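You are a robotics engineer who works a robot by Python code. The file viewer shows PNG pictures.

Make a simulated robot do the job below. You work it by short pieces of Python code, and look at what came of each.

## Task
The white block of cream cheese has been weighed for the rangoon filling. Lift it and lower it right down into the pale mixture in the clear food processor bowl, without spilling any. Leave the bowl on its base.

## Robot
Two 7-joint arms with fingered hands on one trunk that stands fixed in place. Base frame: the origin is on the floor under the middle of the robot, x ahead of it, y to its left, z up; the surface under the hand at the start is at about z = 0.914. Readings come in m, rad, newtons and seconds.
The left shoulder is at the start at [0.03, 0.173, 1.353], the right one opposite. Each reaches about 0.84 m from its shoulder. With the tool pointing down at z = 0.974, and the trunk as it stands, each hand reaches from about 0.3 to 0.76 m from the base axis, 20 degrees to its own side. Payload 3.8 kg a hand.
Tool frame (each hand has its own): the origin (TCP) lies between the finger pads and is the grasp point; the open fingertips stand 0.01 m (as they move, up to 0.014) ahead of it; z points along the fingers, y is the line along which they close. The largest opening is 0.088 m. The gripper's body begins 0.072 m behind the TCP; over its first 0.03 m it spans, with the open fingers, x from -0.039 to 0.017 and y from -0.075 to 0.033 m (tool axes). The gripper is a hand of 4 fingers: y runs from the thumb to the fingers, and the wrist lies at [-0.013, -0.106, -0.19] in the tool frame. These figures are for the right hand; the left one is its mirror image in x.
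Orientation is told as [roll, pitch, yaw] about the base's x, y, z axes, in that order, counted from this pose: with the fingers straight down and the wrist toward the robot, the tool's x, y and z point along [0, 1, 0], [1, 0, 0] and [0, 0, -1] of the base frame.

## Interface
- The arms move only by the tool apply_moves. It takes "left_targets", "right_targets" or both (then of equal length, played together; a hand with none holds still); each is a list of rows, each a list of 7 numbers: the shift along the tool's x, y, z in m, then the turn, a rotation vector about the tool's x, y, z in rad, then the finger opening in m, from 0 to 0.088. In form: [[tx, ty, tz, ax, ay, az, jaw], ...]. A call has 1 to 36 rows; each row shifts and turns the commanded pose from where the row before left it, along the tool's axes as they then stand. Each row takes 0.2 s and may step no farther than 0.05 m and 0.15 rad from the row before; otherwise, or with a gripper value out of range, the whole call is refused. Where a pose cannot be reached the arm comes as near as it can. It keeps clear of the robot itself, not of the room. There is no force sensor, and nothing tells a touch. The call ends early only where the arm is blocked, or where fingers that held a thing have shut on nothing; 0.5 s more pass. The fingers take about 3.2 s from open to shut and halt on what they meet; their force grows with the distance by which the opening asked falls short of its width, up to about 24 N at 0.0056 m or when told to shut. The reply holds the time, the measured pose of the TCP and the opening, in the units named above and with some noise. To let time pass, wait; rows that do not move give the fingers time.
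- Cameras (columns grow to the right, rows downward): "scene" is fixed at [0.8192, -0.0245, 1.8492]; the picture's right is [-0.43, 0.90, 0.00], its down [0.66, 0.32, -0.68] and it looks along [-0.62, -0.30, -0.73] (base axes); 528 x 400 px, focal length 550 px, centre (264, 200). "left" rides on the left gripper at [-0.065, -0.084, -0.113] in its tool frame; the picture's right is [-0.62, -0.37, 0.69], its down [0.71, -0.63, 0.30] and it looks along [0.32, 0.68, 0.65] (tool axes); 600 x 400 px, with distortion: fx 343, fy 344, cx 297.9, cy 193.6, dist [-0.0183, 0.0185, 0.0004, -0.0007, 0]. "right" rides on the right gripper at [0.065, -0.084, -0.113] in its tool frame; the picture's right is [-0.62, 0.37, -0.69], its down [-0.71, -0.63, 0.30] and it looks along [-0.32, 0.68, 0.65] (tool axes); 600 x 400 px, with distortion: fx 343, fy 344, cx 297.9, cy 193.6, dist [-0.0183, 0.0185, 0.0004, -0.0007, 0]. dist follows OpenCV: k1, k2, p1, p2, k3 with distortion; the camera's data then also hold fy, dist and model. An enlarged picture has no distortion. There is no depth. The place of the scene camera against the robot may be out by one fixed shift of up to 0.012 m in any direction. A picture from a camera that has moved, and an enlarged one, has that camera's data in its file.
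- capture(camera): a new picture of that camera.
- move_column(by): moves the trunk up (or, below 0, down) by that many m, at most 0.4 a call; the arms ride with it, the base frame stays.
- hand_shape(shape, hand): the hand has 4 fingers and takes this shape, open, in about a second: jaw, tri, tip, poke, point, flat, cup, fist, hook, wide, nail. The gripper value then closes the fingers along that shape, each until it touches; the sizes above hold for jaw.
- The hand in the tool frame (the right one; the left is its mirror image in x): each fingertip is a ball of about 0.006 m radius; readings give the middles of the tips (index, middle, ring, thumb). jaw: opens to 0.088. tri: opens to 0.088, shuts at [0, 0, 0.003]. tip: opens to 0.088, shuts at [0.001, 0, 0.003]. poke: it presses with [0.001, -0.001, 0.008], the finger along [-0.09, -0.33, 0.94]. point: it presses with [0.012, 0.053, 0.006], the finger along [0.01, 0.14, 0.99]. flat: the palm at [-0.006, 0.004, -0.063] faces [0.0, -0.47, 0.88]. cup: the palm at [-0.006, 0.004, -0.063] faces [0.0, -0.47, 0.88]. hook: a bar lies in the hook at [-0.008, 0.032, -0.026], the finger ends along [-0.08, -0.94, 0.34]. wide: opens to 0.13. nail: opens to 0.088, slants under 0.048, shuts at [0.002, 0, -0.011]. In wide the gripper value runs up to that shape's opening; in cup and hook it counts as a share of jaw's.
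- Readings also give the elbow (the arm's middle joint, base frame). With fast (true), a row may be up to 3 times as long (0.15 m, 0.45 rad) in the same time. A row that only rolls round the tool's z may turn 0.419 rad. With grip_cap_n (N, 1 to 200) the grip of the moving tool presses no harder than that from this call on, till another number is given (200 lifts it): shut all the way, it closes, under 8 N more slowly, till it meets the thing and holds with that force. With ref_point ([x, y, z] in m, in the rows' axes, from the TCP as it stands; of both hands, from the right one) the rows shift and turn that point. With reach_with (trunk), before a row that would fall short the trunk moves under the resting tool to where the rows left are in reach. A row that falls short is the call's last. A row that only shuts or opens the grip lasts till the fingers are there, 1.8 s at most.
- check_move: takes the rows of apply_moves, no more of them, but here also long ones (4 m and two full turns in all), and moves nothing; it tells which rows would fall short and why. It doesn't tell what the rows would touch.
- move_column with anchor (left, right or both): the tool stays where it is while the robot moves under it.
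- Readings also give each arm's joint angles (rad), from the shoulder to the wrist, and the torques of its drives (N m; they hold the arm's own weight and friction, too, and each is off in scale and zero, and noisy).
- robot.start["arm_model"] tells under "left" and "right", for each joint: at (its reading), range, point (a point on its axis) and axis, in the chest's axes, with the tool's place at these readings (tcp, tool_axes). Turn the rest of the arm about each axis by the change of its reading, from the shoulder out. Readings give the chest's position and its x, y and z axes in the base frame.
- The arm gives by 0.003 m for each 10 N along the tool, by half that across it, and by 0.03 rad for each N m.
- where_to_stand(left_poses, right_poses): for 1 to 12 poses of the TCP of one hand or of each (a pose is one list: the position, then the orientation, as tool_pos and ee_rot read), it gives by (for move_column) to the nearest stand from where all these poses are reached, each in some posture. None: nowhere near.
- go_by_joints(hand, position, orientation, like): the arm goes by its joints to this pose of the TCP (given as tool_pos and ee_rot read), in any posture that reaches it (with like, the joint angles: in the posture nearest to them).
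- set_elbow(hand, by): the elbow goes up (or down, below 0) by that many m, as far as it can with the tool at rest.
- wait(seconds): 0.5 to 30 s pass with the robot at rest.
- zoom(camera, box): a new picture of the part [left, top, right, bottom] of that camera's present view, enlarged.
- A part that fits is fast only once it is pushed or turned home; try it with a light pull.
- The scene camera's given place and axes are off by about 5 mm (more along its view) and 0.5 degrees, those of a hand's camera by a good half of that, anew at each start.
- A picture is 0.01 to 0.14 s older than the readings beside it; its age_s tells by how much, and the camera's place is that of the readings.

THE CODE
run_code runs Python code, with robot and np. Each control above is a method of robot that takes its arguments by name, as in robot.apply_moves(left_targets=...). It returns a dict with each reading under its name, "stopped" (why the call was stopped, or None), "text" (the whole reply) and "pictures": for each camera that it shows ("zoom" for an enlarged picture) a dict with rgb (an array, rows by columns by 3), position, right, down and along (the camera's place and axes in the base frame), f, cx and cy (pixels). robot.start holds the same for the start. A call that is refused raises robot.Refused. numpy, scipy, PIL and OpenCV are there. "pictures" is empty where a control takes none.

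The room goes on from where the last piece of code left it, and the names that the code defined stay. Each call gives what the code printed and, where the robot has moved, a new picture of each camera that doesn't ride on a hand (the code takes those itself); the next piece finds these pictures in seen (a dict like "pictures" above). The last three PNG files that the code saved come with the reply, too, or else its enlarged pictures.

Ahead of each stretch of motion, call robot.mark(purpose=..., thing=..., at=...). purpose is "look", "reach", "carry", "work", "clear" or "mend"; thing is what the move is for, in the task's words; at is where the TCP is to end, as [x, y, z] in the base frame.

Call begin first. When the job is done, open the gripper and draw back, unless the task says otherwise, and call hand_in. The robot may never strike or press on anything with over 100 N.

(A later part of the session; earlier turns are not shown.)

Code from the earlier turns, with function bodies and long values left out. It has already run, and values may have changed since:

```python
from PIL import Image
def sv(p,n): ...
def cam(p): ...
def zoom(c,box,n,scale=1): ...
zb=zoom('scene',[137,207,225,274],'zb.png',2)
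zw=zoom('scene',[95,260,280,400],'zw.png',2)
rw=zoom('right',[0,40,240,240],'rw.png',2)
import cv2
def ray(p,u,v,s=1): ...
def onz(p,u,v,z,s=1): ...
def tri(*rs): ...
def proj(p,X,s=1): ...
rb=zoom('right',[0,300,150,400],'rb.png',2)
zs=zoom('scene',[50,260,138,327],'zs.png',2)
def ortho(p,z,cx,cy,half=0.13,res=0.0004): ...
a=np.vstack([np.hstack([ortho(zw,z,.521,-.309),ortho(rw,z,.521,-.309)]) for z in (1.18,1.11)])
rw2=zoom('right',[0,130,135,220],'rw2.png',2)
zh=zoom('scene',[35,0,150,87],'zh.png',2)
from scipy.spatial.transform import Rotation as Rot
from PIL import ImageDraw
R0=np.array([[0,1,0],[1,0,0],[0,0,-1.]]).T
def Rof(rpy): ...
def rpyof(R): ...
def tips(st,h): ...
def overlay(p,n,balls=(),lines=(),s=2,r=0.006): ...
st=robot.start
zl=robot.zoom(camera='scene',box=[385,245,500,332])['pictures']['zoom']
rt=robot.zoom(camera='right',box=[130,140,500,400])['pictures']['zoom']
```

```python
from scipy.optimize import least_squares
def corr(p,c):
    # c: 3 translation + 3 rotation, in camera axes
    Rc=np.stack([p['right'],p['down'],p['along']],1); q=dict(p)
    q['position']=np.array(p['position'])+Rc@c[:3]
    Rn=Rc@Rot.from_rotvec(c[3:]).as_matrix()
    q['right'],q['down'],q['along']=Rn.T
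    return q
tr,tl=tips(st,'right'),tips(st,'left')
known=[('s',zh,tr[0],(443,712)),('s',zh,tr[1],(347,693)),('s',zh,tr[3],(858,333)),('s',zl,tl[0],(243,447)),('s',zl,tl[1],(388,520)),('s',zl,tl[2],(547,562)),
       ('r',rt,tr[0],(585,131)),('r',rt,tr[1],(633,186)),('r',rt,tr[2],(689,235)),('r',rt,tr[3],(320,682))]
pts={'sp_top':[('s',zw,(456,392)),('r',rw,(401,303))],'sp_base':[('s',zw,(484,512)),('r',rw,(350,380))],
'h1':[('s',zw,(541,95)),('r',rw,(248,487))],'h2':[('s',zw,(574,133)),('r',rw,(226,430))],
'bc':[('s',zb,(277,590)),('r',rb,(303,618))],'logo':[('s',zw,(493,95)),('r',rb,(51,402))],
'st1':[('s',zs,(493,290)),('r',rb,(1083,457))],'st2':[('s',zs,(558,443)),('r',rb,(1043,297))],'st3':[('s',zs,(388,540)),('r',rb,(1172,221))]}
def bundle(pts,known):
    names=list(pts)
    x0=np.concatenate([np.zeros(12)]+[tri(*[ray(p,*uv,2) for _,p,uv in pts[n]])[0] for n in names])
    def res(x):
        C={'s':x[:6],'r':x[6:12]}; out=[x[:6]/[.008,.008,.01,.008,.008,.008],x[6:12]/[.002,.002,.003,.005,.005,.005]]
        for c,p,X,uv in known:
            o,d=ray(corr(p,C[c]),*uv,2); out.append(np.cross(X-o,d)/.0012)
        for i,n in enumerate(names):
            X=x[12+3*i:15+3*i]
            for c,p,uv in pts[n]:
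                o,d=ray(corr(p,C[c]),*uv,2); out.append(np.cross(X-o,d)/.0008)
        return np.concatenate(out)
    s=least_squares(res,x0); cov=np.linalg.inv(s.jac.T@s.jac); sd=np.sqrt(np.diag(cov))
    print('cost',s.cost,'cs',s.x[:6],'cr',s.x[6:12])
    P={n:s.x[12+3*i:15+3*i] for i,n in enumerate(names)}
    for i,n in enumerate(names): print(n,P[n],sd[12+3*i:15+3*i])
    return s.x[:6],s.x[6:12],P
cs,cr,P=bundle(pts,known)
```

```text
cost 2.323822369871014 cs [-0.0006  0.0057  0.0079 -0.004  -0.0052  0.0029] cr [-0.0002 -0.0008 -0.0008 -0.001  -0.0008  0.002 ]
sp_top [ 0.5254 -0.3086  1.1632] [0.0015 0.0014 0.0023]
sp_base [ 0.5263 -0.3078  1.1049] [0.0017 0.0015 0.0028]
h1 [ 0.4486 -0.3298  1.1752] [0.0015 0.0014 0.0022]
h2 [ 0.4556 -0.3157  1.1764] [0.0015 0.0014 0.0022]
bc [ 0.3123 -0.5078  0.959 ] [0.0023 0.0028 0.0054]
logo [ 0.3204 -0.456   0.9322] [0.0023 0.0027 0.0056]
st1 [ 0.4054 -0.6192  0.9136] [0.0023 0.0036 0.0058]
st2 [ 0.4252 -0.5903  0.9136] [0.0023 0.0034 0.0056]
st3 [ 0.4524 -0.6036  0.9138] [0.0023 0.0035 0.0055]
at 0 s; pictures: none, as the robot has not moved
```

```python
S=lambda p:corr(p,cs); H=lambda p:corr(p,cr)
for z in (0.960,0.963):
    c=[onz(S(zb),*uv,z,2) for uv in [(197,308),(769,160),(862,428),(277,592)]]
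    print(z,np.array(c),[np.linalg.norm(c[i]-c[(i+1)%4]).round(4) for i in range(4)],np.mean(c,0),[np.degrees(np.arctan2(*(c[(i+1)%4]-c[i])[1::-1])).round(1) for i in range(4)])
for z in (0.932,0.934):
    print(z,onz(S(zb),300,684,z,2),onz(S(zb),872,527,z,2))
def ortho(p,z,c,yaw,half=0.1,res=0.0003125):
    n=int(round(2*half/res)); g=(np.arange(n)-n/2)*res
    B,A=np.meshgrid(-g,-g); ca,sa=np.cos(yaw),np.sin(yaw)
    X=c[0]+ca*A-sa*B; Y=c[1]+sa*A+ca*B
    uv=proj(p,np.stack([X.ravel(),Y.ravel(),np.full(X.size,z)],1)).reshape(n,n,2).astype('float32')
    im=cv2.remap(np.asarray(p['rgb']).astype('uint8'),uv[...,0],uv[...,1],cv2.INTER_LINEAR)
    im=(255*(im/255.)**.7).astype('uint8')
    for k in range(-10,11):
        i=int(round(n/2+k*.01/res))
        if 0<=i<n:
            col=(0,255,0) if k%5==0 else (0,160,255)
            im[i,::4]=col; im[::4,i]=col
    return im
bc=np.array([.526,-.308]); by=np.radians(-34)
a=np.vstack([np.hstack([ortho(S(zw),z,bc,by),ortho(H(rw),z,bc,by)]) for z in (1.176,1.105)])
Image.fromarray(a).save('o.png')
```

```text
0.96 [[ 0.2672 -0.5531  0.96  ]
 [ 0.1949 -0.4806  0.96  ]
 [ 0.2404 -0.4357  0.96  ]
 [ 0.3131 -0.5066  0.96  ]] [np.float64(0.1024), np.float64(0.0639), np.float64(0.1016), np.float64(0.0653)] [ 0.2539 -0.494   0.96  ] [np.float64(134.9), np.float64(44.6), np.float64(-44.3), np.float64(-134.6)]
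0.963 [[ 0.2691 -0.5513  0.963 ]
 [ 0.1971 -0.479   0.963 ]
 [ 0.2424 -0.4343  0.963 ]
 [ 0.3148 -0.505   0.963 ]] [np.float64(0.102), np.float64(0.0637), np.float64(0.1012), np.float64(0.0651)] [ 0.2558 -0.4924  0.963 ] [np.float64(134.9), np.float64(44.6), np.float64(-44.3), np.float64(-134.6)]
0.932 [ 0.3118 -0.5076  0.932 ] [ 0.2404 -0.4362  0.932 ]
0.934 [ 0.3129 -0.5065  0.934 ] [ 0.2416 -0.4353  0.934 ]
at 0 s; pictures: o.png
```

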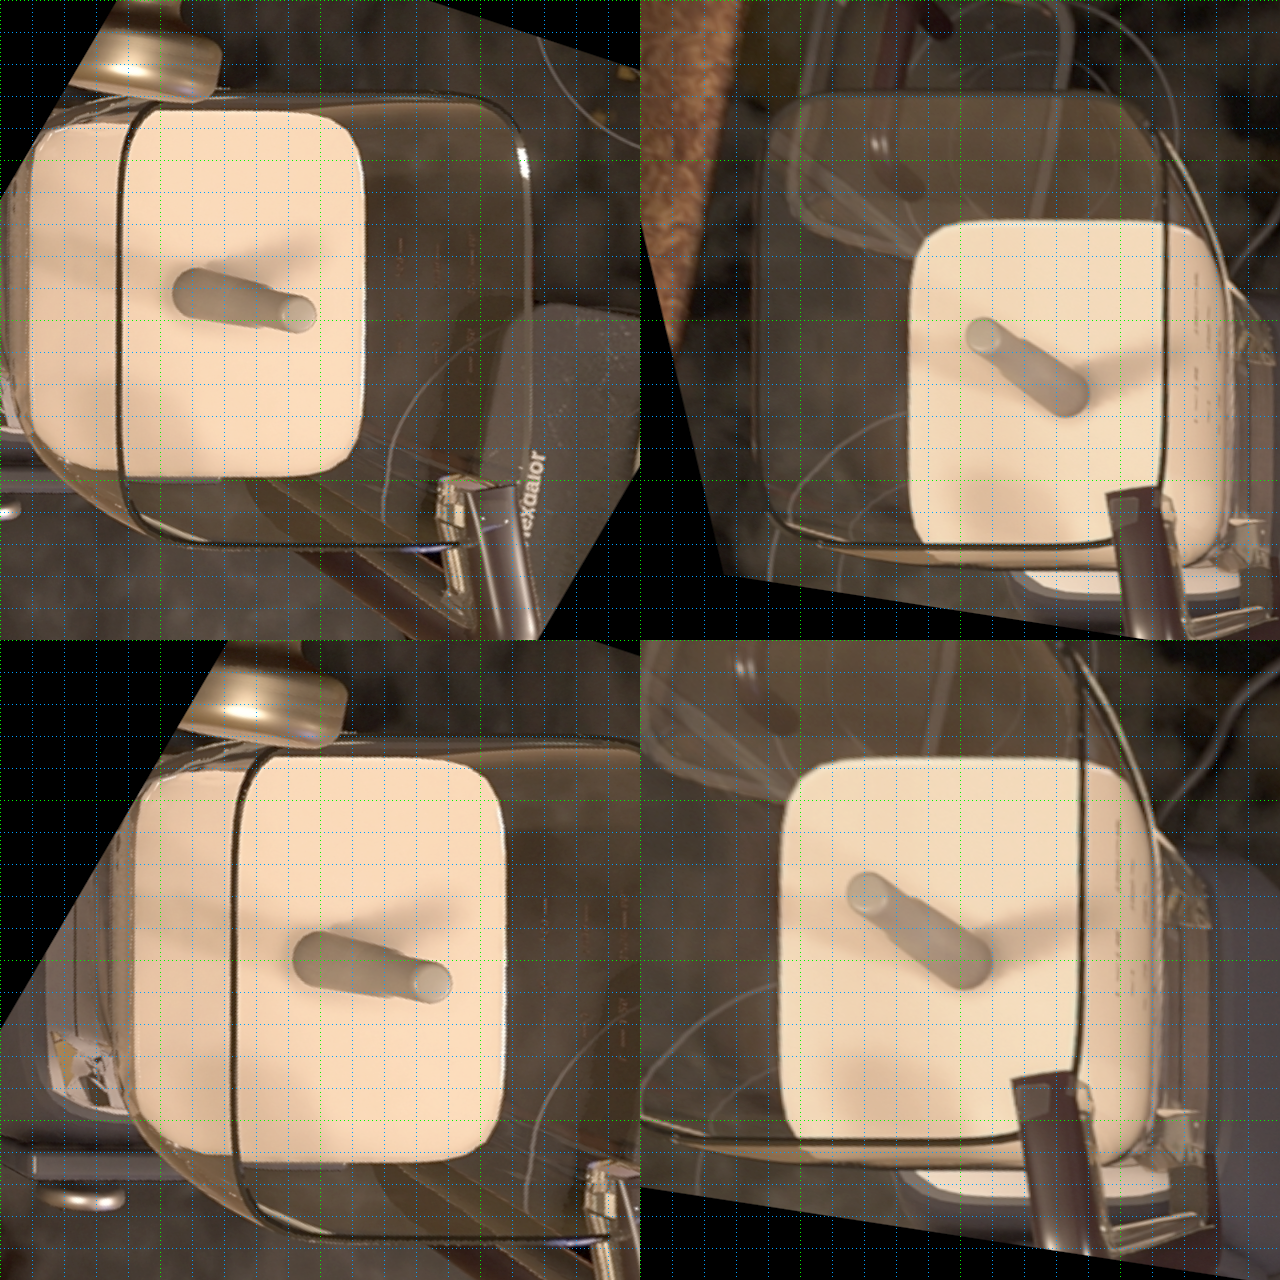

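```python
def Rt(yaw,lean):  # lean>0: wrist leans to the tool's +x side
    return Rof([0,0,np.radians(yaw)])@Rot.from_rotvec([0,-np.radians(lean),0]).as_matrix()
ah=np.array([np.cos(by),np.sin(by),0]); bh=np.array([-np.sin(by),np.cos(by),0]); ez=np.array([0,0,1.])
BC=np.array([.526,-.308,0])
Lh=np.array([np.cos(np.radians(-45)),np.sin(np.radians(-45)),0])
blk=np.array([.2545,-.4935,0])
Rg=Rt(-135,-43); pg=blk-0.025*Lh+ez*0.956
Rp=Rt(-34,45); pp=BC-0.034*bh+ez*1.146
print(Rg,Rp)
def rows(poses,cur,jaws):
    p,R=cur; out=[]
    for (q,Q),j in zip(poses,jaws):
        out.append([*(R.T@(q-p)),*Rot.from_matrix(R.T@Q).as_rotvec(),j]); p,R=q,Q
    return [[float(v) for v in r] for r in out]
cur=(np.array(st['right_tool_pos']),Rof(st['right_ee_rot']))
ps=[(pg-0.08*Rg[:,2],Rg),(pg,Rg),(pg+ez*.15,Rg),(pp+ez*.15,Rp),(pp,Rp)]
print(robot.check_move(right_targets=rows(ps,cur,[.088]*5))['text'])
print(robot.where_to_stand(right_poses=[[*map(float,p),*map(float,rpyof(R))] for p,R in ps])['text'])
# marks on the wall
def onplane(p,u,v,n,d0,s=2):
    o,d=ray(p,u,v,s); return o+d*((d0-(o-BC)@n)/(d@n))
def ab(X): return np.array([(X-BC)@ah,(X-BC)@bh,X[2]])
zm=zoom('scene',[125,275,190,325],'zm.png',2)
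```

```text
[[ 0.5171 -0.7071  0.4822]
 [-0.5171 -0.7071 -0.4822]
 [ 0.682   0.     -0.7314]] [[ 0.3954  0.829  -0.3954]
 [ 0.5862 -0.5592 -0.5862]
 [-0.7071  0.     -0.7071]]
right hand would fall short: row 1, 2, 3, 4 (row 1: joint 4 at its end (1 is at the shoulder); short by 0.279 m and 1.396 rad; another posture of the arm reaches the last pose; with reach_with the robot looks for a place from which the rows are in reach)
right fingertips at the last pose, as now bent (base frame): [[0.548, -0.362, 1.141], [0.543, -0.372, 1.151], [0.539, -0.378, 1.163], [0.464, -0.309, 1.146]]
by: 0.0
zm.png (400, 528, 3) {'position': array([ 0.8192, -0.0245,  1.8492]), 'right': array([-0.4343,  0.9008,  0.    ]), 'down': array([ 0.6574,  0.3169, -0.6836]), 'along': array([-0.6158, -0.2969, -0.7298]), 'f': 4396.0, 'cx': 1116.0, 'cy': -600.0, 'age_s': 0.103}
at 0 s; pictures: scene, zm.png
```

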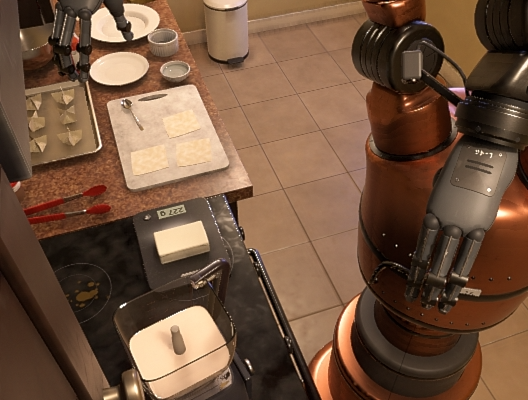

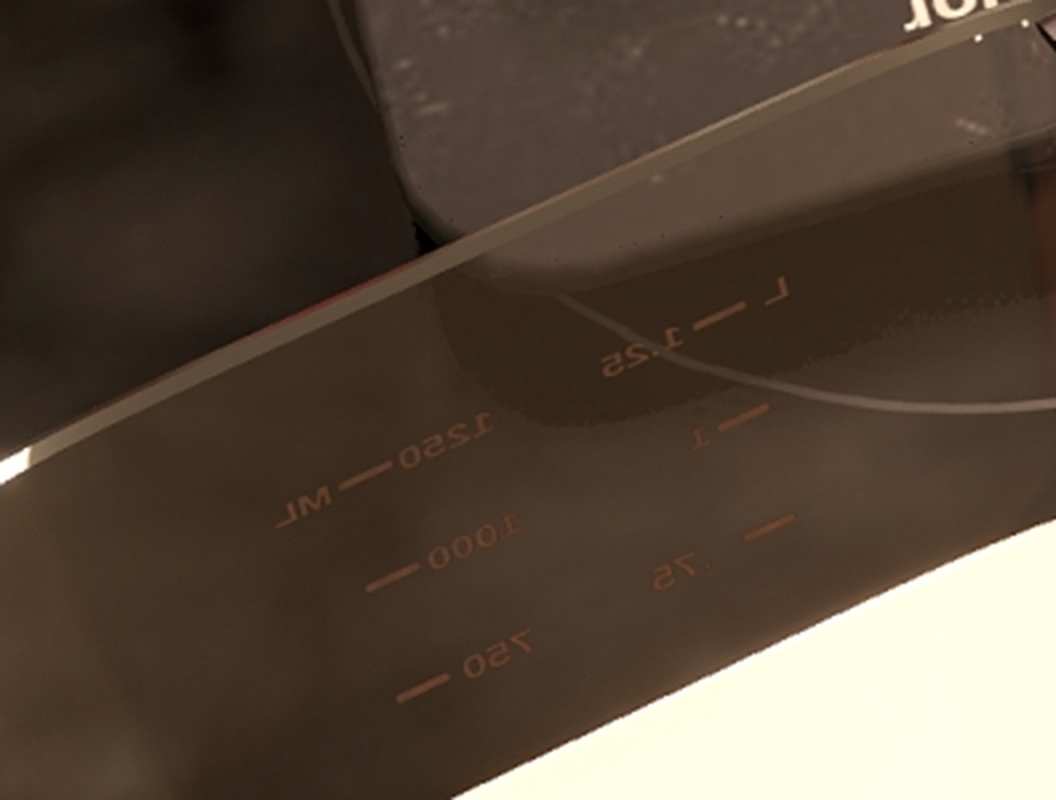

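```python
for n,a_,b_ in [('1250',(366,475),(969,350)),('1000',(392,578),(935,381)),('750',(423,689),(898,409)),('1.25',(720,316),(685,369)),('1',(744,418),(654,401)),('.75',(769,528),(623,430))]:
    X,e=tri(ray(S(zm),*a_,2),ray(H(rw2),*b_,2)); print(n,ab(X),e)
AM=robot.start['arm_model']
def fk(q,h='right',ch=1.3531):
    m=AM[h]; R=np.eye(3); t=np.array([0,0,ch]); Ps=[];As=[]
    for i in range(7):
        a=np.array(m['axis'][i]);a/=np.linalg.norm(a); p=np.array(m['point'][i])
        Ps.append(R@p+t);As.append(R@a)
        th=q[i]-m['at'][i]; K=np.array([[0,-a[2],a[1]],[a[2],0,-a[0]],[-a[1],a[0],0]])
        Ri=np.eye(3)+np.sin(th)*K+(1-np.cos(th))*K@K
        t=t+R@(p-Ri@p); R=R@Ri
    return R@np.array(m['tcp'])+t,R@np.array(m['tool_axes']).T,np.array(Ps),np.array(As)
def ik(p,R,q0,h='right',ch=1.3531,it=60):
    q=np.array(q0,float); rg=np.array(AM[h]['range'])
    for _ in range(it):
        pc,Rc,Ps,As=fk(q,h,ch)
        e=np.concatenate([p-pc,.3*Rot.from_matrix(R@Rc.T).as_rotvec()])
        if np.linalg.norm(e)<2e-4: break
        J=np.vstack([np.cross(As,pc-Ps).T,.3*As.T])
        w=np.ones(7)
        for _2 in range(3):
            Jw=J*w; dq=Jw.T@np.linalg.solve(Jw@Jw.T+1e-4*np.eye(6),e)
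            bad=((q<=rg[:,0]+1e-6)&(dq<0))|((q>=rg[:,1]-1e-6)&(dq>0))
            if not bad.any(): break
            w[bad]=0
        m=np.abs(dq).max()
        q=np.clip(q+dq*min(1,.4/max(m,1e-9)),rg[:,0],rg[:,1])
    return q,np.linalg.norm(e)
q0=np.array(st['right_joint angles']); print(fk(q0)[0])
rng=np.random.default_rng(0)
def sols(p,R,h='right',ch=1.3531,n=40):
    rg=np.array(AM[h]['range']); out=[]
    for _ in range(n):
        q,e=ik(p,R,rng.uniform(rg[:,0],rg[:,1])*.8,h,ch)
        if e<1e-3: out.append(np.concatenate([q,fk(q,h,ch)[2][3],fk(q,h,ch)[2][5]]))
    out=np.array(out)
    return out[np.argsort(out[:,0])] if len(out) else out
np.set_printoptions(precision=3)
print(sols(pg,Rg)); print(sols(pp,Rp))
```

```text
1250 [ 0.0173 -0.0647  1.1501] [0.0003, 0.0003]
1000 [ 0.0178 -0.0637  1.1344] [0.0003, 0.0003]
750 [ 0.0182 -0.0619  1.1177] [0.0002, 0.0002]
1.25 [-0.0176 -0.0645  1.1495] [0.0003, 0.0003]
1 [-0.0173 -0.0634  1.1339] [0.0002, 0.0002]
.75 [-0.0169 -0.0617  1.1174] [0.0002, 0.0002]
[ 0.3674 -0.4662  1.4653]
[[-1.549 -1.439 -2.459  2.184 -2.862  1.863 -2.683  0.045 -0.483  1.257  0.214 -0.303  1.086]
 [-1.522 -1.461 -2.436  2.184  0.252 -1.873  0.422  0.037 -0.481  1.25   0.214 -0.303  1.086]
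 [-0.35   2.025 -1.077  2.185  0.167 -0.405  3.002  0.306 -0.056  1.23   0.214 -0.303  1.086]
 [-0.277  1.906 -1.022  2.184 -2.728  0.447 -0.48   0.325 -0.082  1.255  0.214 -0.303  1.086]
 [ 0.054  1.5   -0.745  2.185  0.824 -0.794  1.871  0.351 -0.211  1.336  0.214 -0.303  1.086]
 [ 0.3    1.32  -0.523  2.184 -2.293  1.035 -1.543  0.33  -0.295  1.362  0.214 -0.303  1.086]
 [ 0.329  1.305 -0.496  2.184  0.846 -1.061  1.573  0.326 -0.304  1.364  0.214 -0.303  1.086]
 [ 0.622  1.199 -0.223  2.184  0.796 -1.294  1.339  0.28  -0.38   1.368  0.214 -0.303  1.086]
 [ 0.686  1.188 -0.162  2.184 -2.363  1.34  -1.851  0.267 -0.393  1.367  0.214 -0.303  1.086]
 [ 0.744  1.18  -0.109  2.185  0.762 -1.38   1.249  0.256 -0.405  1.365  0.214 -0.303  1.086]
 [ 0.766  1.178 -0.088  2.185  0.756 -1.395  1.233  0.252 -0.409  1.364  0.214 -0.303  1.086]
 [ 0.8    1.176 -0.055  2.185  0.744 -1.419  1.208  0.245 -0.416  1.362  0.214 -0.303  1.086]
 [ 0.808  1.176 -0.048  2.184  0.742 -1.424  1.202  0.244 -0.417  1.362  0.214 -0.303  1.086]
 [ 1.006  1.184  0.138  2.185  0.668 -1.551  1.053  0.201 -0.449  1.348  0.214 -0.303  1.086]
 [ 1.136  1.208  0.26   2.184 -2.534  1.629 -2.195  0.17  -0.465  1.335  0.214 -0.303  1.086]
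 [ 1.287  1.257  0.401  2.184 -2.618  1.715 -2.331  0.132 -0.479  1.315  0.214 -0.303  1.086]
 [ 1.365  1.292  0.474  2.185 -2.67   1.757 -2.409  0.111 -0.483  1.303  0.214 -0.303  1.086]
 [ 1.528  1.389  0.623  2.184 -2.801  1.836 -2.597  0.064 -0.485  1.271  0.214 -0.303  1.086]
 [ 1.679  1.514  0.759  2.184  0.188 -1.891  0.335  0.019 -0.475  1.235  0.214 -0.303  1.086]]
[[-0.763  1.649 -1.465  1.695  0.483  0.462  0.15   0.286  0.021  1.394  0.489 -0.173  1.289]
 [-0.755  1.923 -1.731  1.694 -2.081 -0.671  2.897  0.275  0.035  1.317  0.489 -0.173  1.289]
 [-0.752  1.572 -1.391  1.695  0.253  0.432  0.329  0.289  0.012  1.414  0.489 -0.173  1.289]
 [-0.739  1.995 -1.807  1.694 -1.976 -0.742  2.844  0.273  0.034  1.296  0.489 -0.173  1.289]
 [-0.719  2.059 -1.88   1.694 -1.892 -0.809  2.807  0.27   0.031  1.277  0.489 -0.173  1.289]
 [-0.709  1.413 -1.228  1.695  2.862 -0.434 -2.386  0.294 -0.015  1.453  0.489 -0.173  1.289]
 [-0.614  1.224 -1.003  1.695 -0.822  0.555  1.16   0.3   -0.06   1.492  0.489 -0.173  1.289]
 [-0.496  1.089 -0.788  1.695  2.022 -0.709 -1.802  0.303 -0.105  1.514  0.489 -0.173  1.289]
 [-0.49   1.083 -0.778  1.695  2.012 -0.716 -1.797  0.303 -0.107  1.515  0.489 -0.173  1.289]
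 [-0.229  0.937 -0.383  1.695 -1.434  0.989  1.451  0.305 -0.182  1.525  0.489 -0.173  1.289]
 [-0.172  0.921 -0.303  1.695 -1.48   1.041  1.458  0.305 -0.196  1.524  0.489 -0.173  1.289]
 [-0.094  0.905 -0.195  1.695 -1.538  1.108  1.463  0.304 -0.214  1.521  0.489 -0.173  1.289]
 [ 0.206  0.908  0.219  1.695 -1.74   1.361  1.445  0.301 -0.278  1.497  0.489 -0.173  1.289]
 [ 0.212  0.909  0.226  1.695 -1.744  1.366  1.444  0.301 -0.279  1.497  0.489 -0.173  1.289]
 [ 0.401  0.967  0.495  1.695  1.26  -1.536 -1.74   0.297 -0.316  1.469  0.489 -0.173  1.289]
 [ 0.625  1.121  0.847  1.695  1.033 -1.778 -1.849  0.289 -0.359  1.412  0.489 -0.173  1.289]]
at 0 s; pictures: none, as the robot has not moved
```

```python
from scipy.interpolate import PchipInterpolator
def path(keys,dmax=0.04,amax=0.13,n=None):
    # keys: [x,y,z,yaw,lean]; smooth curve, evenly timed rows
    K=np.array(keys,float)
    d=[max(np.linalg.norm(K[i+1,:3]-K[i,:3])/dmax,np.radians(np.linalg.norm(K[i+1,3:]-K[i,3:]))/amax) for i in range(len(K)-1)]
    t=np.concatenate([[0],np.cumsum(d)]); f=PchipInterpolator(t,K)
    tt=np.linspace(0,t[-1],600); X=f(tt); D=np.diff(X,axis=0)
    c=np.concatenate([[0],np.cumsum(np.maximum(np.linalg.norm(D[:,:3],axis=1)/dmax,np.radians(np.linalg.norm(D[:,3:],axis=1))/amax))])
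    n=n or int(np.ceil(c[-1]))
    Y=f(np.interp(np.linspace(0,c[-1],n+1)[1:],c,tt))
    return [(y[:3],Rt(y[3],y[4])) for y in Y]
def sim(ps,q,every=2):
    for i,(p,R) in enumerate(ps):
        q,e=ik(p,R,q); Ps=fk(q)[2]
        if i%every==0 or i==len(ps)-1: print(i+1,q,round(e,3),'el',Ps[3],'wr',Ps[5])
    return q
cur=(np.array([.3678,-.4663,1.4645]),Rt(0,0))
k1=[[*cur[0],0,0],[.33,-.50,1.25,-70,-10],[*(pg+ez*.07),-135,-43]]
ps=path(k1)+[(pg+ez*.035,Rg),(pg,Rg)]
print(len(ps)); q=sim(ps,q0)
print(robot.check_move(right_targets=rows(ps,cur,[.088]*len(ps)))['text'])
k2=[[*pg,-135,-43],[*(pg+ez*.05+Lh*.005),-135,-43],[.30,-.52,1.17,-110,-15],[.41,-.46,1.29,-70,20],[*(pp+ez*.14),-34,43]]
ps2=path(k2); print(len(ps2)); q2=sim(ps2,q)
```

```text
22
1 [ 0.645 -0.116 -0.027  1.669  0.137  0.84  -0.717] 0.0 el [ 0.027 -0.284  1.658] wr [ 0.259 -0.472  1.633]
3 [ 0.703 -0.127  0.012  1.829  0.002  0.616 -0.421] 0.0 el [ 0.026 -0.281  1.659] wr [ 0.257 -0.459  1.59 ]
5 [ 0.804 -0.111  0.091  1.965 -0.22   0.425 -0.01 ] 0.0 el [ 0.032 -0.282  1.659] wr [ 0.255 -0.447  1.546]
7 [ 0.986 -0.073  0.253  2.083 -0.683  0.287  0.666] 0.0 el [ 0.043 -0.288  1.656] wr [ 0.253 -0.436  1.501]
9 [ 1.121 -0.004  0.388  2.188 -1.468  0.3    1.675] 0.0 el [ 0.055 -0.305  1.649] wr [ 0.251 -0.422  1.455]
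11 [ 1.115  0.099  0.392  2.277 -1.935  0.465  2.382] 0.0 el [ 0.07  -0.331  1.634] wr [ 0.25  -0.407  1.406]
13 [ 1.134  0.23   0.406  2.356 -2.177  0.674  2.87 ] 0.0 el [ 0.087 -0.362  1.611] wr [ 0.242 -0.39   1.356]
15 [ 1.661  0.621  1.013  2.42  -2.295  1.185  3.002] 0.0 el [ 0.041 -0.452  1.519] wr [ 0.232 -0.37   1.303]
17 [ 1.817  1.159  1.184  2.447 -2.566  1.702  2.998] 0.0 el [-0.012 -0.495  1.36 ] wr [ 0.222 -0.345  1.247]
19 [ 1.87   1.513  1.167  2.411 -2.862  1.965  3.002] 0.012 el [-0.034 -0.474  1.249] wr [ 0.22  -0.324  1.197]
21 [ 1.866  1.611  1.161  2.284 -2.862  1.951  3.002] 0.056 el [-0.032 -0.462  1.219] wr [ 0.235 -0.338  1.166]
22 [ 1.847  1.635  1.117  2.189 -2.862  1.878  3.002] 0.069 el [-0.027 -0.459  1.211] wr [ 0.242 -0.347  1.139]
right hand would fall short: row 19, 20, 21, 22 (row 19: joint 5, 7 at its end (1 is at the shoulder); short by 0.009 m and 0.035 rad; another posture of the arm reaches the last pose; with reach_with the robot looks for a place from which the rows are in reach)
right fingertips at the last pose, as now bent (base frame): [[0.205, -0.515, 0.958], [0.198, -0.509, 0.948], [0.189, -0.5, 0.941], [0.272, -0.441, 0.955]]
20
1 [ 1.862  1.607  1.167  2.285 -2.862  1.954  3.002] 0.053 el [-0.031 -0.463  1.22 ] wr [ 0.236 -0.339  1.169]
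3 [ 1.873  1.513  1.249  2.409 -2.827  1.991  2.948] 0.0 el [-0.034 -0.474  1.251] wr [ 0.228 -0.333  1.215]
5 [ 1.863  1.367  1.501  2.362 -2.478  1.904  2.655] 0.0 el [-0.027 -0.489  1.305] wr [ 0.248 -0.372  1.29 ]
7 [ 1.803  1.24   1.643  2.236 -2.22   1.86   2.36 ] 0.0 el [-0.006 -0.496  1.35 ] wr [ 0.278 -0.399  1.349]
9 [ 1.685  1.121  1.706  2.094 -2.034  1.881  2.086] 0.0 el [ 0.032 -0.496  1.389] wr [ 0.317 -0.405  1.404]
11 [ 1.528  1.018  1.697  1.952 -1.921  1.927  1.83 ] 0.0 el [ 0.077 -0.486  1.423] wr [ 0.36  -0.391  1.447]
13 [ 1.348  0.951  1.623  1.834 -1.883  1.964  1.597] 0.0 el [ 0.122 -0.47   1.446] wr [ 0.401 -0.364  1.472]
15 [ 1.169  0.935  1.507  1.762 -1.912  1.974  1.4  ] 0.0 el [ 0.164 -0.451  1.454] wr [ 0.436 -0.326  1.469]
17 [ 0.986  0.948  1.389  1.728 -1.964  1.982  1.241] 0.0 el [ 0.205 -0.426  1.456] wr [ 0.463 -0.273  1.458]
19 [ 0.799  0.98   1.278  1.707 -2.033  1.982  1.102] 0.0 el [ 0.245 -0.394  1.455] wr [ 0.481 -0.21   1.443]
20 [ 0.709  1.002  1.224  1.696 -2.075  1.974  1.036] 0.0 el [ 0.263 -0.376  1.454] wr [ 0.486 -0.177  1.433]
at 0 s; pictures: scene
```

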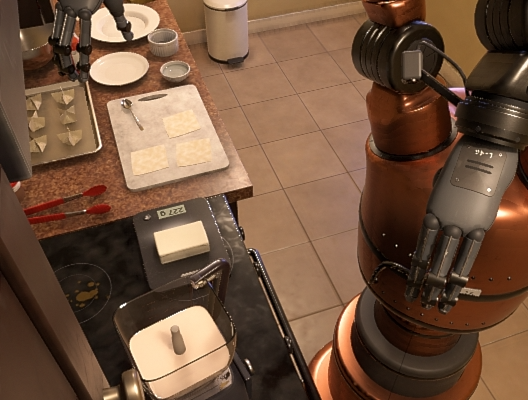

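```python
for mid in ([.33,-.50,1.25,-70,-30],[.32,-.48,1.25,-70,-22],[.33,-.52,1.25,-70,-35],[.33,-.52,1.25,-60,-25],[.34,-.53,1.27,-50,-20]):
    k1=[[*cur[0],0,0],mid,[*(pg+ez*.07),-135,-43]]
    ps=path(k1)+[(pg+ez*.035,Rg),(pg,Rg)]
    print(mid,len(ps)); q=sim(ps,q0,3)
    print(robot.check_move(right_targets=rows(ps,cur,[.088]*len(ps)))['text'].split('\n')[0])
```

```text
[0.33, -0.5, 1.25, -70, -30] 22
1 [ 0.647 -0.092 -0.053  1.623  0.209  0.904 -0.76 ] 0.0 el [ 0.033 -0.289  1.656] wr [ 0.259 -0.485  1.635]
4 [ 0.701 -0.084 -0.103  1.805  0.321  0.67  -0.588] 0.0 el [ 0.034 -0.292  1.655] wr [ 0.241 -0.491  1.572]
7 [ 0.72  -0.073 -0.172  2.033  0.594  0.361 -0.587] 0.0 el [ 0.034 -0.296  1.654] wr [ 0.216 -0.479  1.502]
10 [ 0.617 -0.009 -0.327  2.264  2.323  0.181 -2.026] 0.0 el [ 0.048 -0.309  1.647] wr [ 0.197 -0.447  1.426]
13 [-0.109  0.365 -1.161  2.447  2.862  0.635 -2.027] 0.0 el [ 0.161 -0.292  1.625] wr [ 0.19  -0.401  1.348]
16 [-0.275  1.503 -1.457  2.521  2.862  0.997 -0.707] 0.0 el [ 0.349 -0.129  1.389] wr [ 0.193 -0.354  1.266]
19 [-0.446  2.03  -1.312  2.434  2.862  0.675  0.135] 0.0 el [ 0.302 -0.035  1.243] wr [ 0.207 -0.313  1.184]
22 [-0.399  2.059 -1.154  2.178  2.862  0.363  0.299] 0.02 el [ 0.298 -0.044  1.226] wr [ 0.232 -0.307  1.1  ]
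every row is in reach
[0.32, -0.48, 1.25, -70, -22] 22
1 [ 0.645 -0.114 -0.039  1.66   0.176  0.87  -0.736] 0.0 el [ 0.028 -0.285  1.658] wr [ 0.257 -0.475  1.634]
4 [ 0.712 -0.141 -0.032  1.901  0.148  0.573 -0.433] 0.0 el [ 0.021 -0.279  1.66 ] wr [ 0.241 -0.462  1.571]
7 [ 0.822 -0.13   0.015  2.132  0.1    0.24  -0.093] 0.0 el [ 0.026 -0.28   1.66 ] wr [ 0.223 -0.442  1.503]
10 [ 1.63  -0.07   0.761  2.341  0.206 -0.142  0.137] 0.0 el [ 0.054 -0.288  1.656] wr [ 0.207 -0.413  1.43 ]
13 [ 1.711  0.23   0.925  2.496  0.575 -0.701  0.017] 0.0 el [ 0.045 -0.371  1.61 ] wr [ 0.198 -0.378  1.353]
16 [ 1.586  0.652  0.826  2.543  0.565 -1.304  0.239] 0.0 el [ 0.052 -0.458  1.507] wr [ 0.198 -0.342  1.272]
19 [ 1.492  1.045  0.694  2.44   0.531 -1.741  0.532] 0.0 el [ 0.075 -0.493  1.384] wr [ 0.208 -0.311  1.186]
22 [ 1.442  1.334  0.544  2.184  0.414 -1.796  0.648] 0.0 el [ 0.089 -0.485  1.289] wr [ 0.214 -0.303  1.086]
every row is in reach
[0.33, -0.52, 1.25, -70, -35] 22
1 [ 0.651 -0.078 -0.065  1.598  0.233  0.929 -0.781] 0.0 el [ 0.036 -0.292  1.655] wr [ 0.259 -0.491  1.636]
4 [ 0.715 -0.041 -0.144  1.73   0.425  0.758 -0.682] 0.0 el [ 0.043 -0.301  1.651] wr [ 0.238 -0.515  1.573]
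7 [ 0.761 -0.022 -0.216  1.946  0.788  0.503 -0.776] 0.0 el [ 0.044 -0.307  1.649] wr [ 0.208 -0.51   1.5  ]
10 [ 0.782  0.032 -0.257  2.193  1.866  0.316 -1.584] 0.0 el [ 0.055 -0.319  1.642] wr [ 0.185 -0.476  1.422]
13 [ 0.371  0.235 -0.692  2.399  2.862  0.631 -2.175] 0.0 el [ 0.116 -0.333  1.622] wr [ 0.18  -0.424  1.344]
16 [-0.224  1.574 -1.494  2.498  2.862  1.081 -0.63 ] 0.0 el [ 0.352 -0.137  1.363] wr [ 0.186 -0.366  1.263]
19 [-0.44   2.059 -1.324  2.43   2.861  0.69   0.165] 0.0 el [ 0.298 -0.036  1.234] wr [ 0.205 -0.316  1.182]
22 [-0.399  2.059 -1.154  2.178  2.862  0.363  0.299] 0.02 el [ 0.298 -0.044  1.226] wr [ 0.232 -0.307  1.1  ]
every row is in reach
[0.33, -0.52, 1.25, -60, -25] 22
1 [ 0.652 -0.088 -0.063  1.637  0.219  0.887 -0.782] 0.0 el [ 0.034 -0.29   1.656] wr [ 0.258 -0.487  1.629]
4 [ 0.716 -0.05  -0.138  1.824  0.376  0.626 -0.681] 0.0 el [ 0.041 -0.299  1.652] wr [ 0.237 -0.502  1.551]
7 [ 0.755  0.003 -0.206  2.028  0.797  0.33  -0.834] 0.0 el [ 0.051 -0.312  1.646] wr [ 0.212 -0.495  1.472]
10 [ 0.758  0.096 -0.259  2.239  2.401  0.261 -2.14 ] 0.0 el [ 0.071 -0.33   1.634] wr [ 0.193 -0.463  1.395]
13 [ 0.169  0.42  -0.937  2.404  2.862  0.693 -2.063] 0.0 el [ 0.173 -0.322  1.603] wr [ 0.184 -0.417  1.32 ]
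16 [-0.213  1.64  -1.464  2.473  2.862  1.043 -0.597] 0.0 el [ 0.351 -0.133  1.341] wr [ 0.188 -0.366  1.247]
19 [-0.431  2.059 -1.316  2.417  2.853  0.683  0.164] 0.0 el [ 0.299 -0.038  1.233] wr [ 0.205 -0.317  1.178]
22 [-0.399  2.059 -1.154  2.178  2.862  0.363  0.299] 0.02 el [ 0.298 -0.044  1.226] wr [ 0.232 -0.307  1.1  ]
every row is in reach
[0.34, -0.53, 1.27, -50, -20] 22
1 [ 0.655 -0.083 -0.067  1.639  0.221  0.878 -0.791] 0.0 el [ 0.035 -0.291  1.656] wr [ 0.258 -0.489  1.626]
4 [ 0.725 -0.018 -0.15   1.812  0.394  0.603 -0.717] 0.0 el [ 0.048 -0.306  1.649] wr [ 0.239 -0.51   1.541]
7 [ 0.793  0.053 -0.185  2.004  0.847  0.306 -0.9  ] 0.0 el [ 0.061 -0.322  1.64 ] wr [ 0.217 -0.504  1.459]
10 [ 0.789  0.147 -0.234  2.211  2.501  0.265 -2.245] 0.0 el [ 0.081 -0.341  1.626] wr [ 0.199 -0.469  1.383]
13 [ 0.206  0.477 -0.916  2.365  2.862  0.692 -2.04 ] 0.0 el [ 0.188 -0.326  1.592] wr [ 0.189 -0.425  1.309]
16 [-0.189  1.641 -1.452  2.437  2.862  1.019 -0.604] 0.0 el [ 0.352 -0.14   1.337] wr [ 0.191 -0.374  1.24 ]
19 [-0.418  2.058 -1.319  2.405  2.852  0.68   0.159] 0.0 el [ 0.3   -0.041  1.233] wr [ 0.206 -0.32   1.176]
22 [-0.399  2.059 -1.154  2.178  2.862  0.363  0.299] 0.02 el [ 0.298 -0.044  1.226] wr [ 0.232 -0.307  1.1  ]
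every row is in reach
at 0 s; pictures: scene
```

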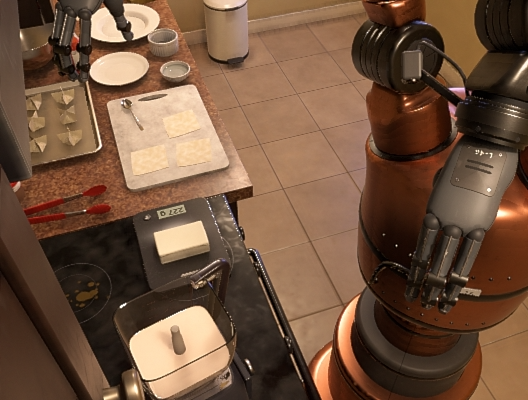

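```python
pre=pg+ez*.065
qq,e=ik(pre,Rg,[0.75,0.95,-0.05,2.4,0.75,-1.35,1.15]); print(qq,e)
for s in np.linspace(0,1,11):
    p,R,Ps,_=fk(q0+(qq-q0)*s); print(round(s,1),p,'s',round(.707*(p[0]-p[1]),3),'cam',p+R@[.065,-.084,-.113],'wr',Ps[5],'el',Ps[3])
q2=sim([(pg,Rg)]+ps2+[(pp,Rp)],qq)
k1=[[*cur[0],0,0],[.32,-.48,1.25,-70,-22],[*pre,-135,-43]]
allp=path(k1)+[(pg,Rg)]+ps2[1::2]+[(pp,Rp)]
print(robot.check_move(right_targets=rows(allp,cur,[.088]*len(allp)))['text'])
```

```text
[ 0.752  0.969 -0.051  2.361  0.79  -1.396  1.185] 2.7832553105599955e-06
0.0 [ 0.367 -0.466  1.465] s 0.589 cam [ 0.283 -0.401  1.578] wr [ 0.261 -0.479  1.655] el [ 0.031 -0.287  1.657]
0.1 [ 0.41  -0.474  1.409] s 0.625 cam [ 0.337 -0.406  1.528] wr [ 0.292 -0.485  1.592] el [ 0.059 -0.306  1.648]
0.2 [ 0.441 -0.481  1.35 ] s 0.652 cam [ 0.38  -0.412  1.475] wr [ 0.313 -0.485  1.527] el [ 0.086 -0.324  1.635]
0.3 [ 0.458 -0.488  1.289] s 0.669 cam [ 0.412 -0.421  1.421] wr [ 0.326 -0.479  1.462] el [ 0.111 -0.34   1.619]
0.4 [ 0.462 -0.494  1.228] s 0.675 cam [ 0.429 -0.43   1.366] wr [ 0.329 -0.466  1.399] el [ 0.136 -0.356  1.6  ]
0.5 [ 0.45  -0.499  1.17 ] s 0.671 cam [ 0.432 -0.438  1.311] wr [ 0.325 -0.447  1.34 ] el [ 0.158 -0.37   1.577]
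0.6 [ 0.423 -0.502  1.116] s 0.654 cam [ 0.419 -0.442  1.26 ] wr [ 0.313 -0.424  1.287] el [ 0.179 -0.382  1.552]
0.7 [ 0.385 -0.501  1.072] s 0.626 cam [ 0.393 -0.441  1.215] wr [ 0.294 -0.397  1.241] el [ 0.197 -0.392  1.524]
0.8 [ 0.337 -0.497  1.04 ] s 0.589 cam [ 0.358 -0.433  1.18 ] wr [ 0.271 -0.367  1.202] el [ 0.213 -0.401  1.494]
0.9 [ 0.286 -0.488  1.023] s 0.547 cam [ 0.317 -0.418  1.158] wr [ 0.243 -0.335  1.172] el [ 0.226 -0.407  1.463]
1.0 [ 0.237 -0.476  1.021] s 0.504 cam [ 0.275 -0.396  1.148] wr [ 0.214 -0.303  1.151] el [ 0.237 -0.411  1.43 ]
1 [ 0.785  1.177 -0.07   2.185  0.749 -1.408  1.219] 0.0 el [ 0.248 -0.413  1.363] wr [ 0.214 -0.303  1.086]
3 [ 0.743  0.899 -0.054  2.366  0.795 -1.336  1.115] 0.0 el [ 0.23  -0.408  1.452] wr [ 0.221 -0.313  1.168]
5 [ 0.696  0.554 -0.087  2.402  0.867 -1.011  0.674] 0.0 el [ 0.181 -0.383  1.549] wr [ 0.237 -0.353  1.256]
7 [ 0.615  0.357 -0.142  2.304  1.133 -0.758  0.086] 0.0 el [ 0.146 -0.355  1.595] wr [ 0.262 -0.388  1.321]
9 [ 0.528  0.261 -0.153  2.166  1.534 -0.714 -0.583] 0.0 el [ 0.128 -0.337  1.616] wr [ 0.297 -0.404  1.377]
11 [ 0.466  0.228 -0.091  2.022  1.819 -0.844 -1.109] 0.0 el [ 0.124 -0.326  1.623] wr [ 0.338 -0.4    1.427]
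13 [ 0.398  0.251 -0.022  1.889  1.924 -1.011 -1.445] 0.0 el [ 0.135 -0.32   1.623] wr [ 0.381 -0.379  1.462]
15 [ 0.325  0.321  0.029  1.791  1.912 -1.136 -1.657] 0.0 el [ 0.158 -0.314  1.616] wr [ 0.42  -0.346  1.473]
17 [ 0.245  0.411  0.066  1.742  1.839 -1.214 -1.788] 0.0 el [ 0.187 -0.304  1.605] wr [ 0.451 -0.301  1.464]
19 [ 0.145  0.502  0.099  1.717  1.747 -1.281 -1.885] 0.0 el [ 0.214 -0.286  1.595] wr [ 0.473 -0.242  1.451]
21 [ 0.04   0.6    0.125  1.696  1.643 -1.329 -1.965] 0.0 el [ 0.241 -0.261  1.583] wr [ 0.486 -0.177  1.433]
22 [ 0.078  0.895  0.042  1.695  1.487 -1.253 -1.682] 0.0 el [ 0.303 -0.252  1.51 ] wr [ 0.489 -0.173  1.289]
every row is in reach
right fingertips at the last pose, as now bent (base frame): [[0.548, -0.362, 1.141], [0.543, -0.371, 1.15], [0.539, -0.378, 1.162], [0.465, -0.309, 1.145]]
at 0 s; pictures: scene
```

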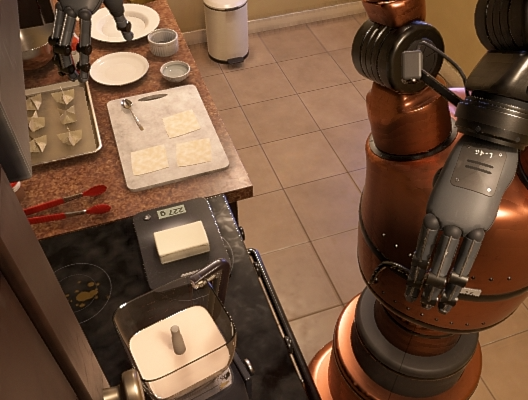

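```python
def show(r):
    print(r['stopped'])
    for k in ('clock','right_tool_pos','right_ee_rot','right_grip_width','right_fingertips','right_joint angles','right_joint torques','right_elbow','chest position'): print(k,r.get(k))
    print('err',np.round(np.array(r['right_tool_pos'])-cur[0],4),np.round(Rot.from_matrix(cur[1].T@Rof(r['right_ee_rot'])).as_rotvec(),4))
def go(ps,jaw,**kw):
    global cur,last
    jaws=jaw if hasattr(jaw,'__len__') else [jaw]*len(ps)
    last=robot.apply_moves(right_targets=rows(ps,cur,jaws),**kw); cur=ps[-1]; show(last); return last
np.set_printoptions(precision=4)
pre=pg+ez*.055-Lh*.005
ps=path([[*cur[0],0,0],[.32,-.48,1.25,-70,-22],[*pre,-135,-43]])
chk=robot.check_move(right_targets=rows(ps,cur,[.088]*len(ps)))['text']; print(chk)
assert chk.startswith('every row')
robot.mark(purpose='reach',thing='block of cream cheese',at=[float(v) for v in pg])
r=go(ps,.088)
r1=robot.capture(camera='right')['pictures']['right']
Wh=np.array([.7071,.7071,0])
def box(c,A,B,C):
    V=lambda i,j,k:c+i*A+j*B+k*C
    return [[V(-1,-1,k),V(1,-1,k),V(1,1,k),V(-1,1,k),V(-1,-1,k)] for k in (-1,1)]+[[V(i,j,-1),V(i,j,1)] for i in (-1,1) for j in (-1,1)]
bx=box(blk+ez*.9475,Lh*.051,Wh*.032,ez*.015)
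overlay(H(r1),'r1.png',tips(r,'right'),bx)
```

```text
every row is in reach
right fingertips at the last pose, as now bent (base frame): [[0.202, -0.511, 1.013], [0.194, -0.505, 1.003], [0.186, -0.496, 0.996], [0.269, -0.438, 1.011]]
None
clock 4.6
right_tool_pos [0.2338, -0.4707, 1.01]
right_ee_rot [0.749, 0.0, -2.357]
right_grip_width 0.0876
right_fingertips [[0.0057, 0.0484, 0.0018], [-0.0093, 0.0499, 0.0023], [-0.0232, 0.0498, 0.0004], [0.0004, -0.0498, 0.0017]]
right_joint angles [1.429, 1.187, 0.592, 2.349, 0.525, -1.831, 0.688]
right_joint torques [-2.85, -9.37, 2.92, 2.86, -0.29, -0.64, 0.11]
right_elbow [0.093, -0.4908, 1.3356]
chest position [-0.0003, -0.0011, 1.3531]
err [ 0.0005  0.0016 -0.001 ] [-0.0005 -0.0015  0.0006]
at 5 s; pictures: scene, r1.png
```

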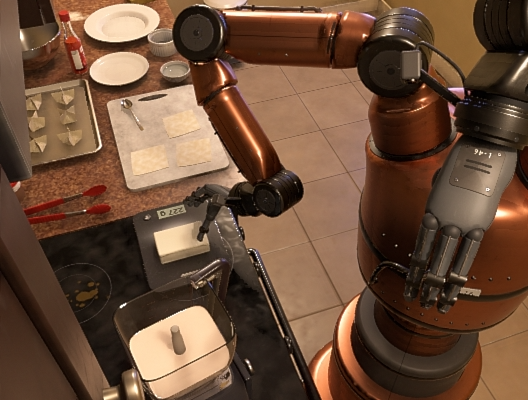

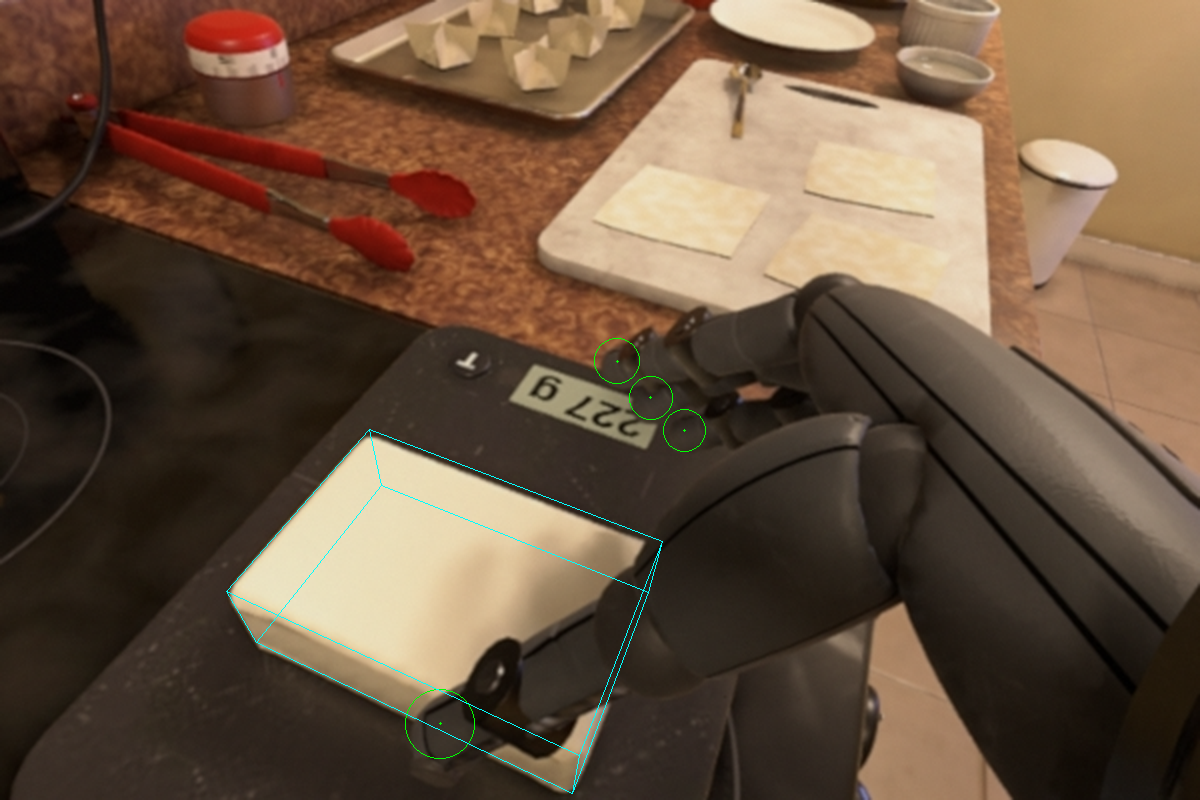

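```python
rz=zoom('right',[100,160,370,340],'rz.png',2)
rz2=zoom('right',[100,260,310,400],'rz2.png',2)
sh=robot.zoom(camera='scene',box=[140,175,265,270])['pictures']['zoom']
overlay(S(sh),'a.png',tips(r,'right'),bx)
```

```text
rz.png (396, 600, 3) {'position': array([ 0.2719, -0.3896,  1.1353]), 'right': array([-0.9151,  0.3941,  0.0856]), 'down': array([ 0.2217,  0.6689, -0.7095]), 'along': array([-0.3368, -0.6303, -0.6995]), 'f': 753.9, 'cx': 438.4, 'cy': 73.9, 'age_s': 0.135}
rz2.png (396, 600, 3) {'position': array([ 0.2719, -0.3896,  1.1353]), 'right': array([-0.9151,  0.3941,  0.0856]), 'down': array([ 0.2217,  0.6689, -0.7095]), 'along': array([-0.3368, -0.6303, -0.6995]), 'f': 967.9, 'cx': 562.6, 'cy': -187.0, 'age_s': 0.135}
at 5 s; pictures: rz.png, rz2.png, a.png
```

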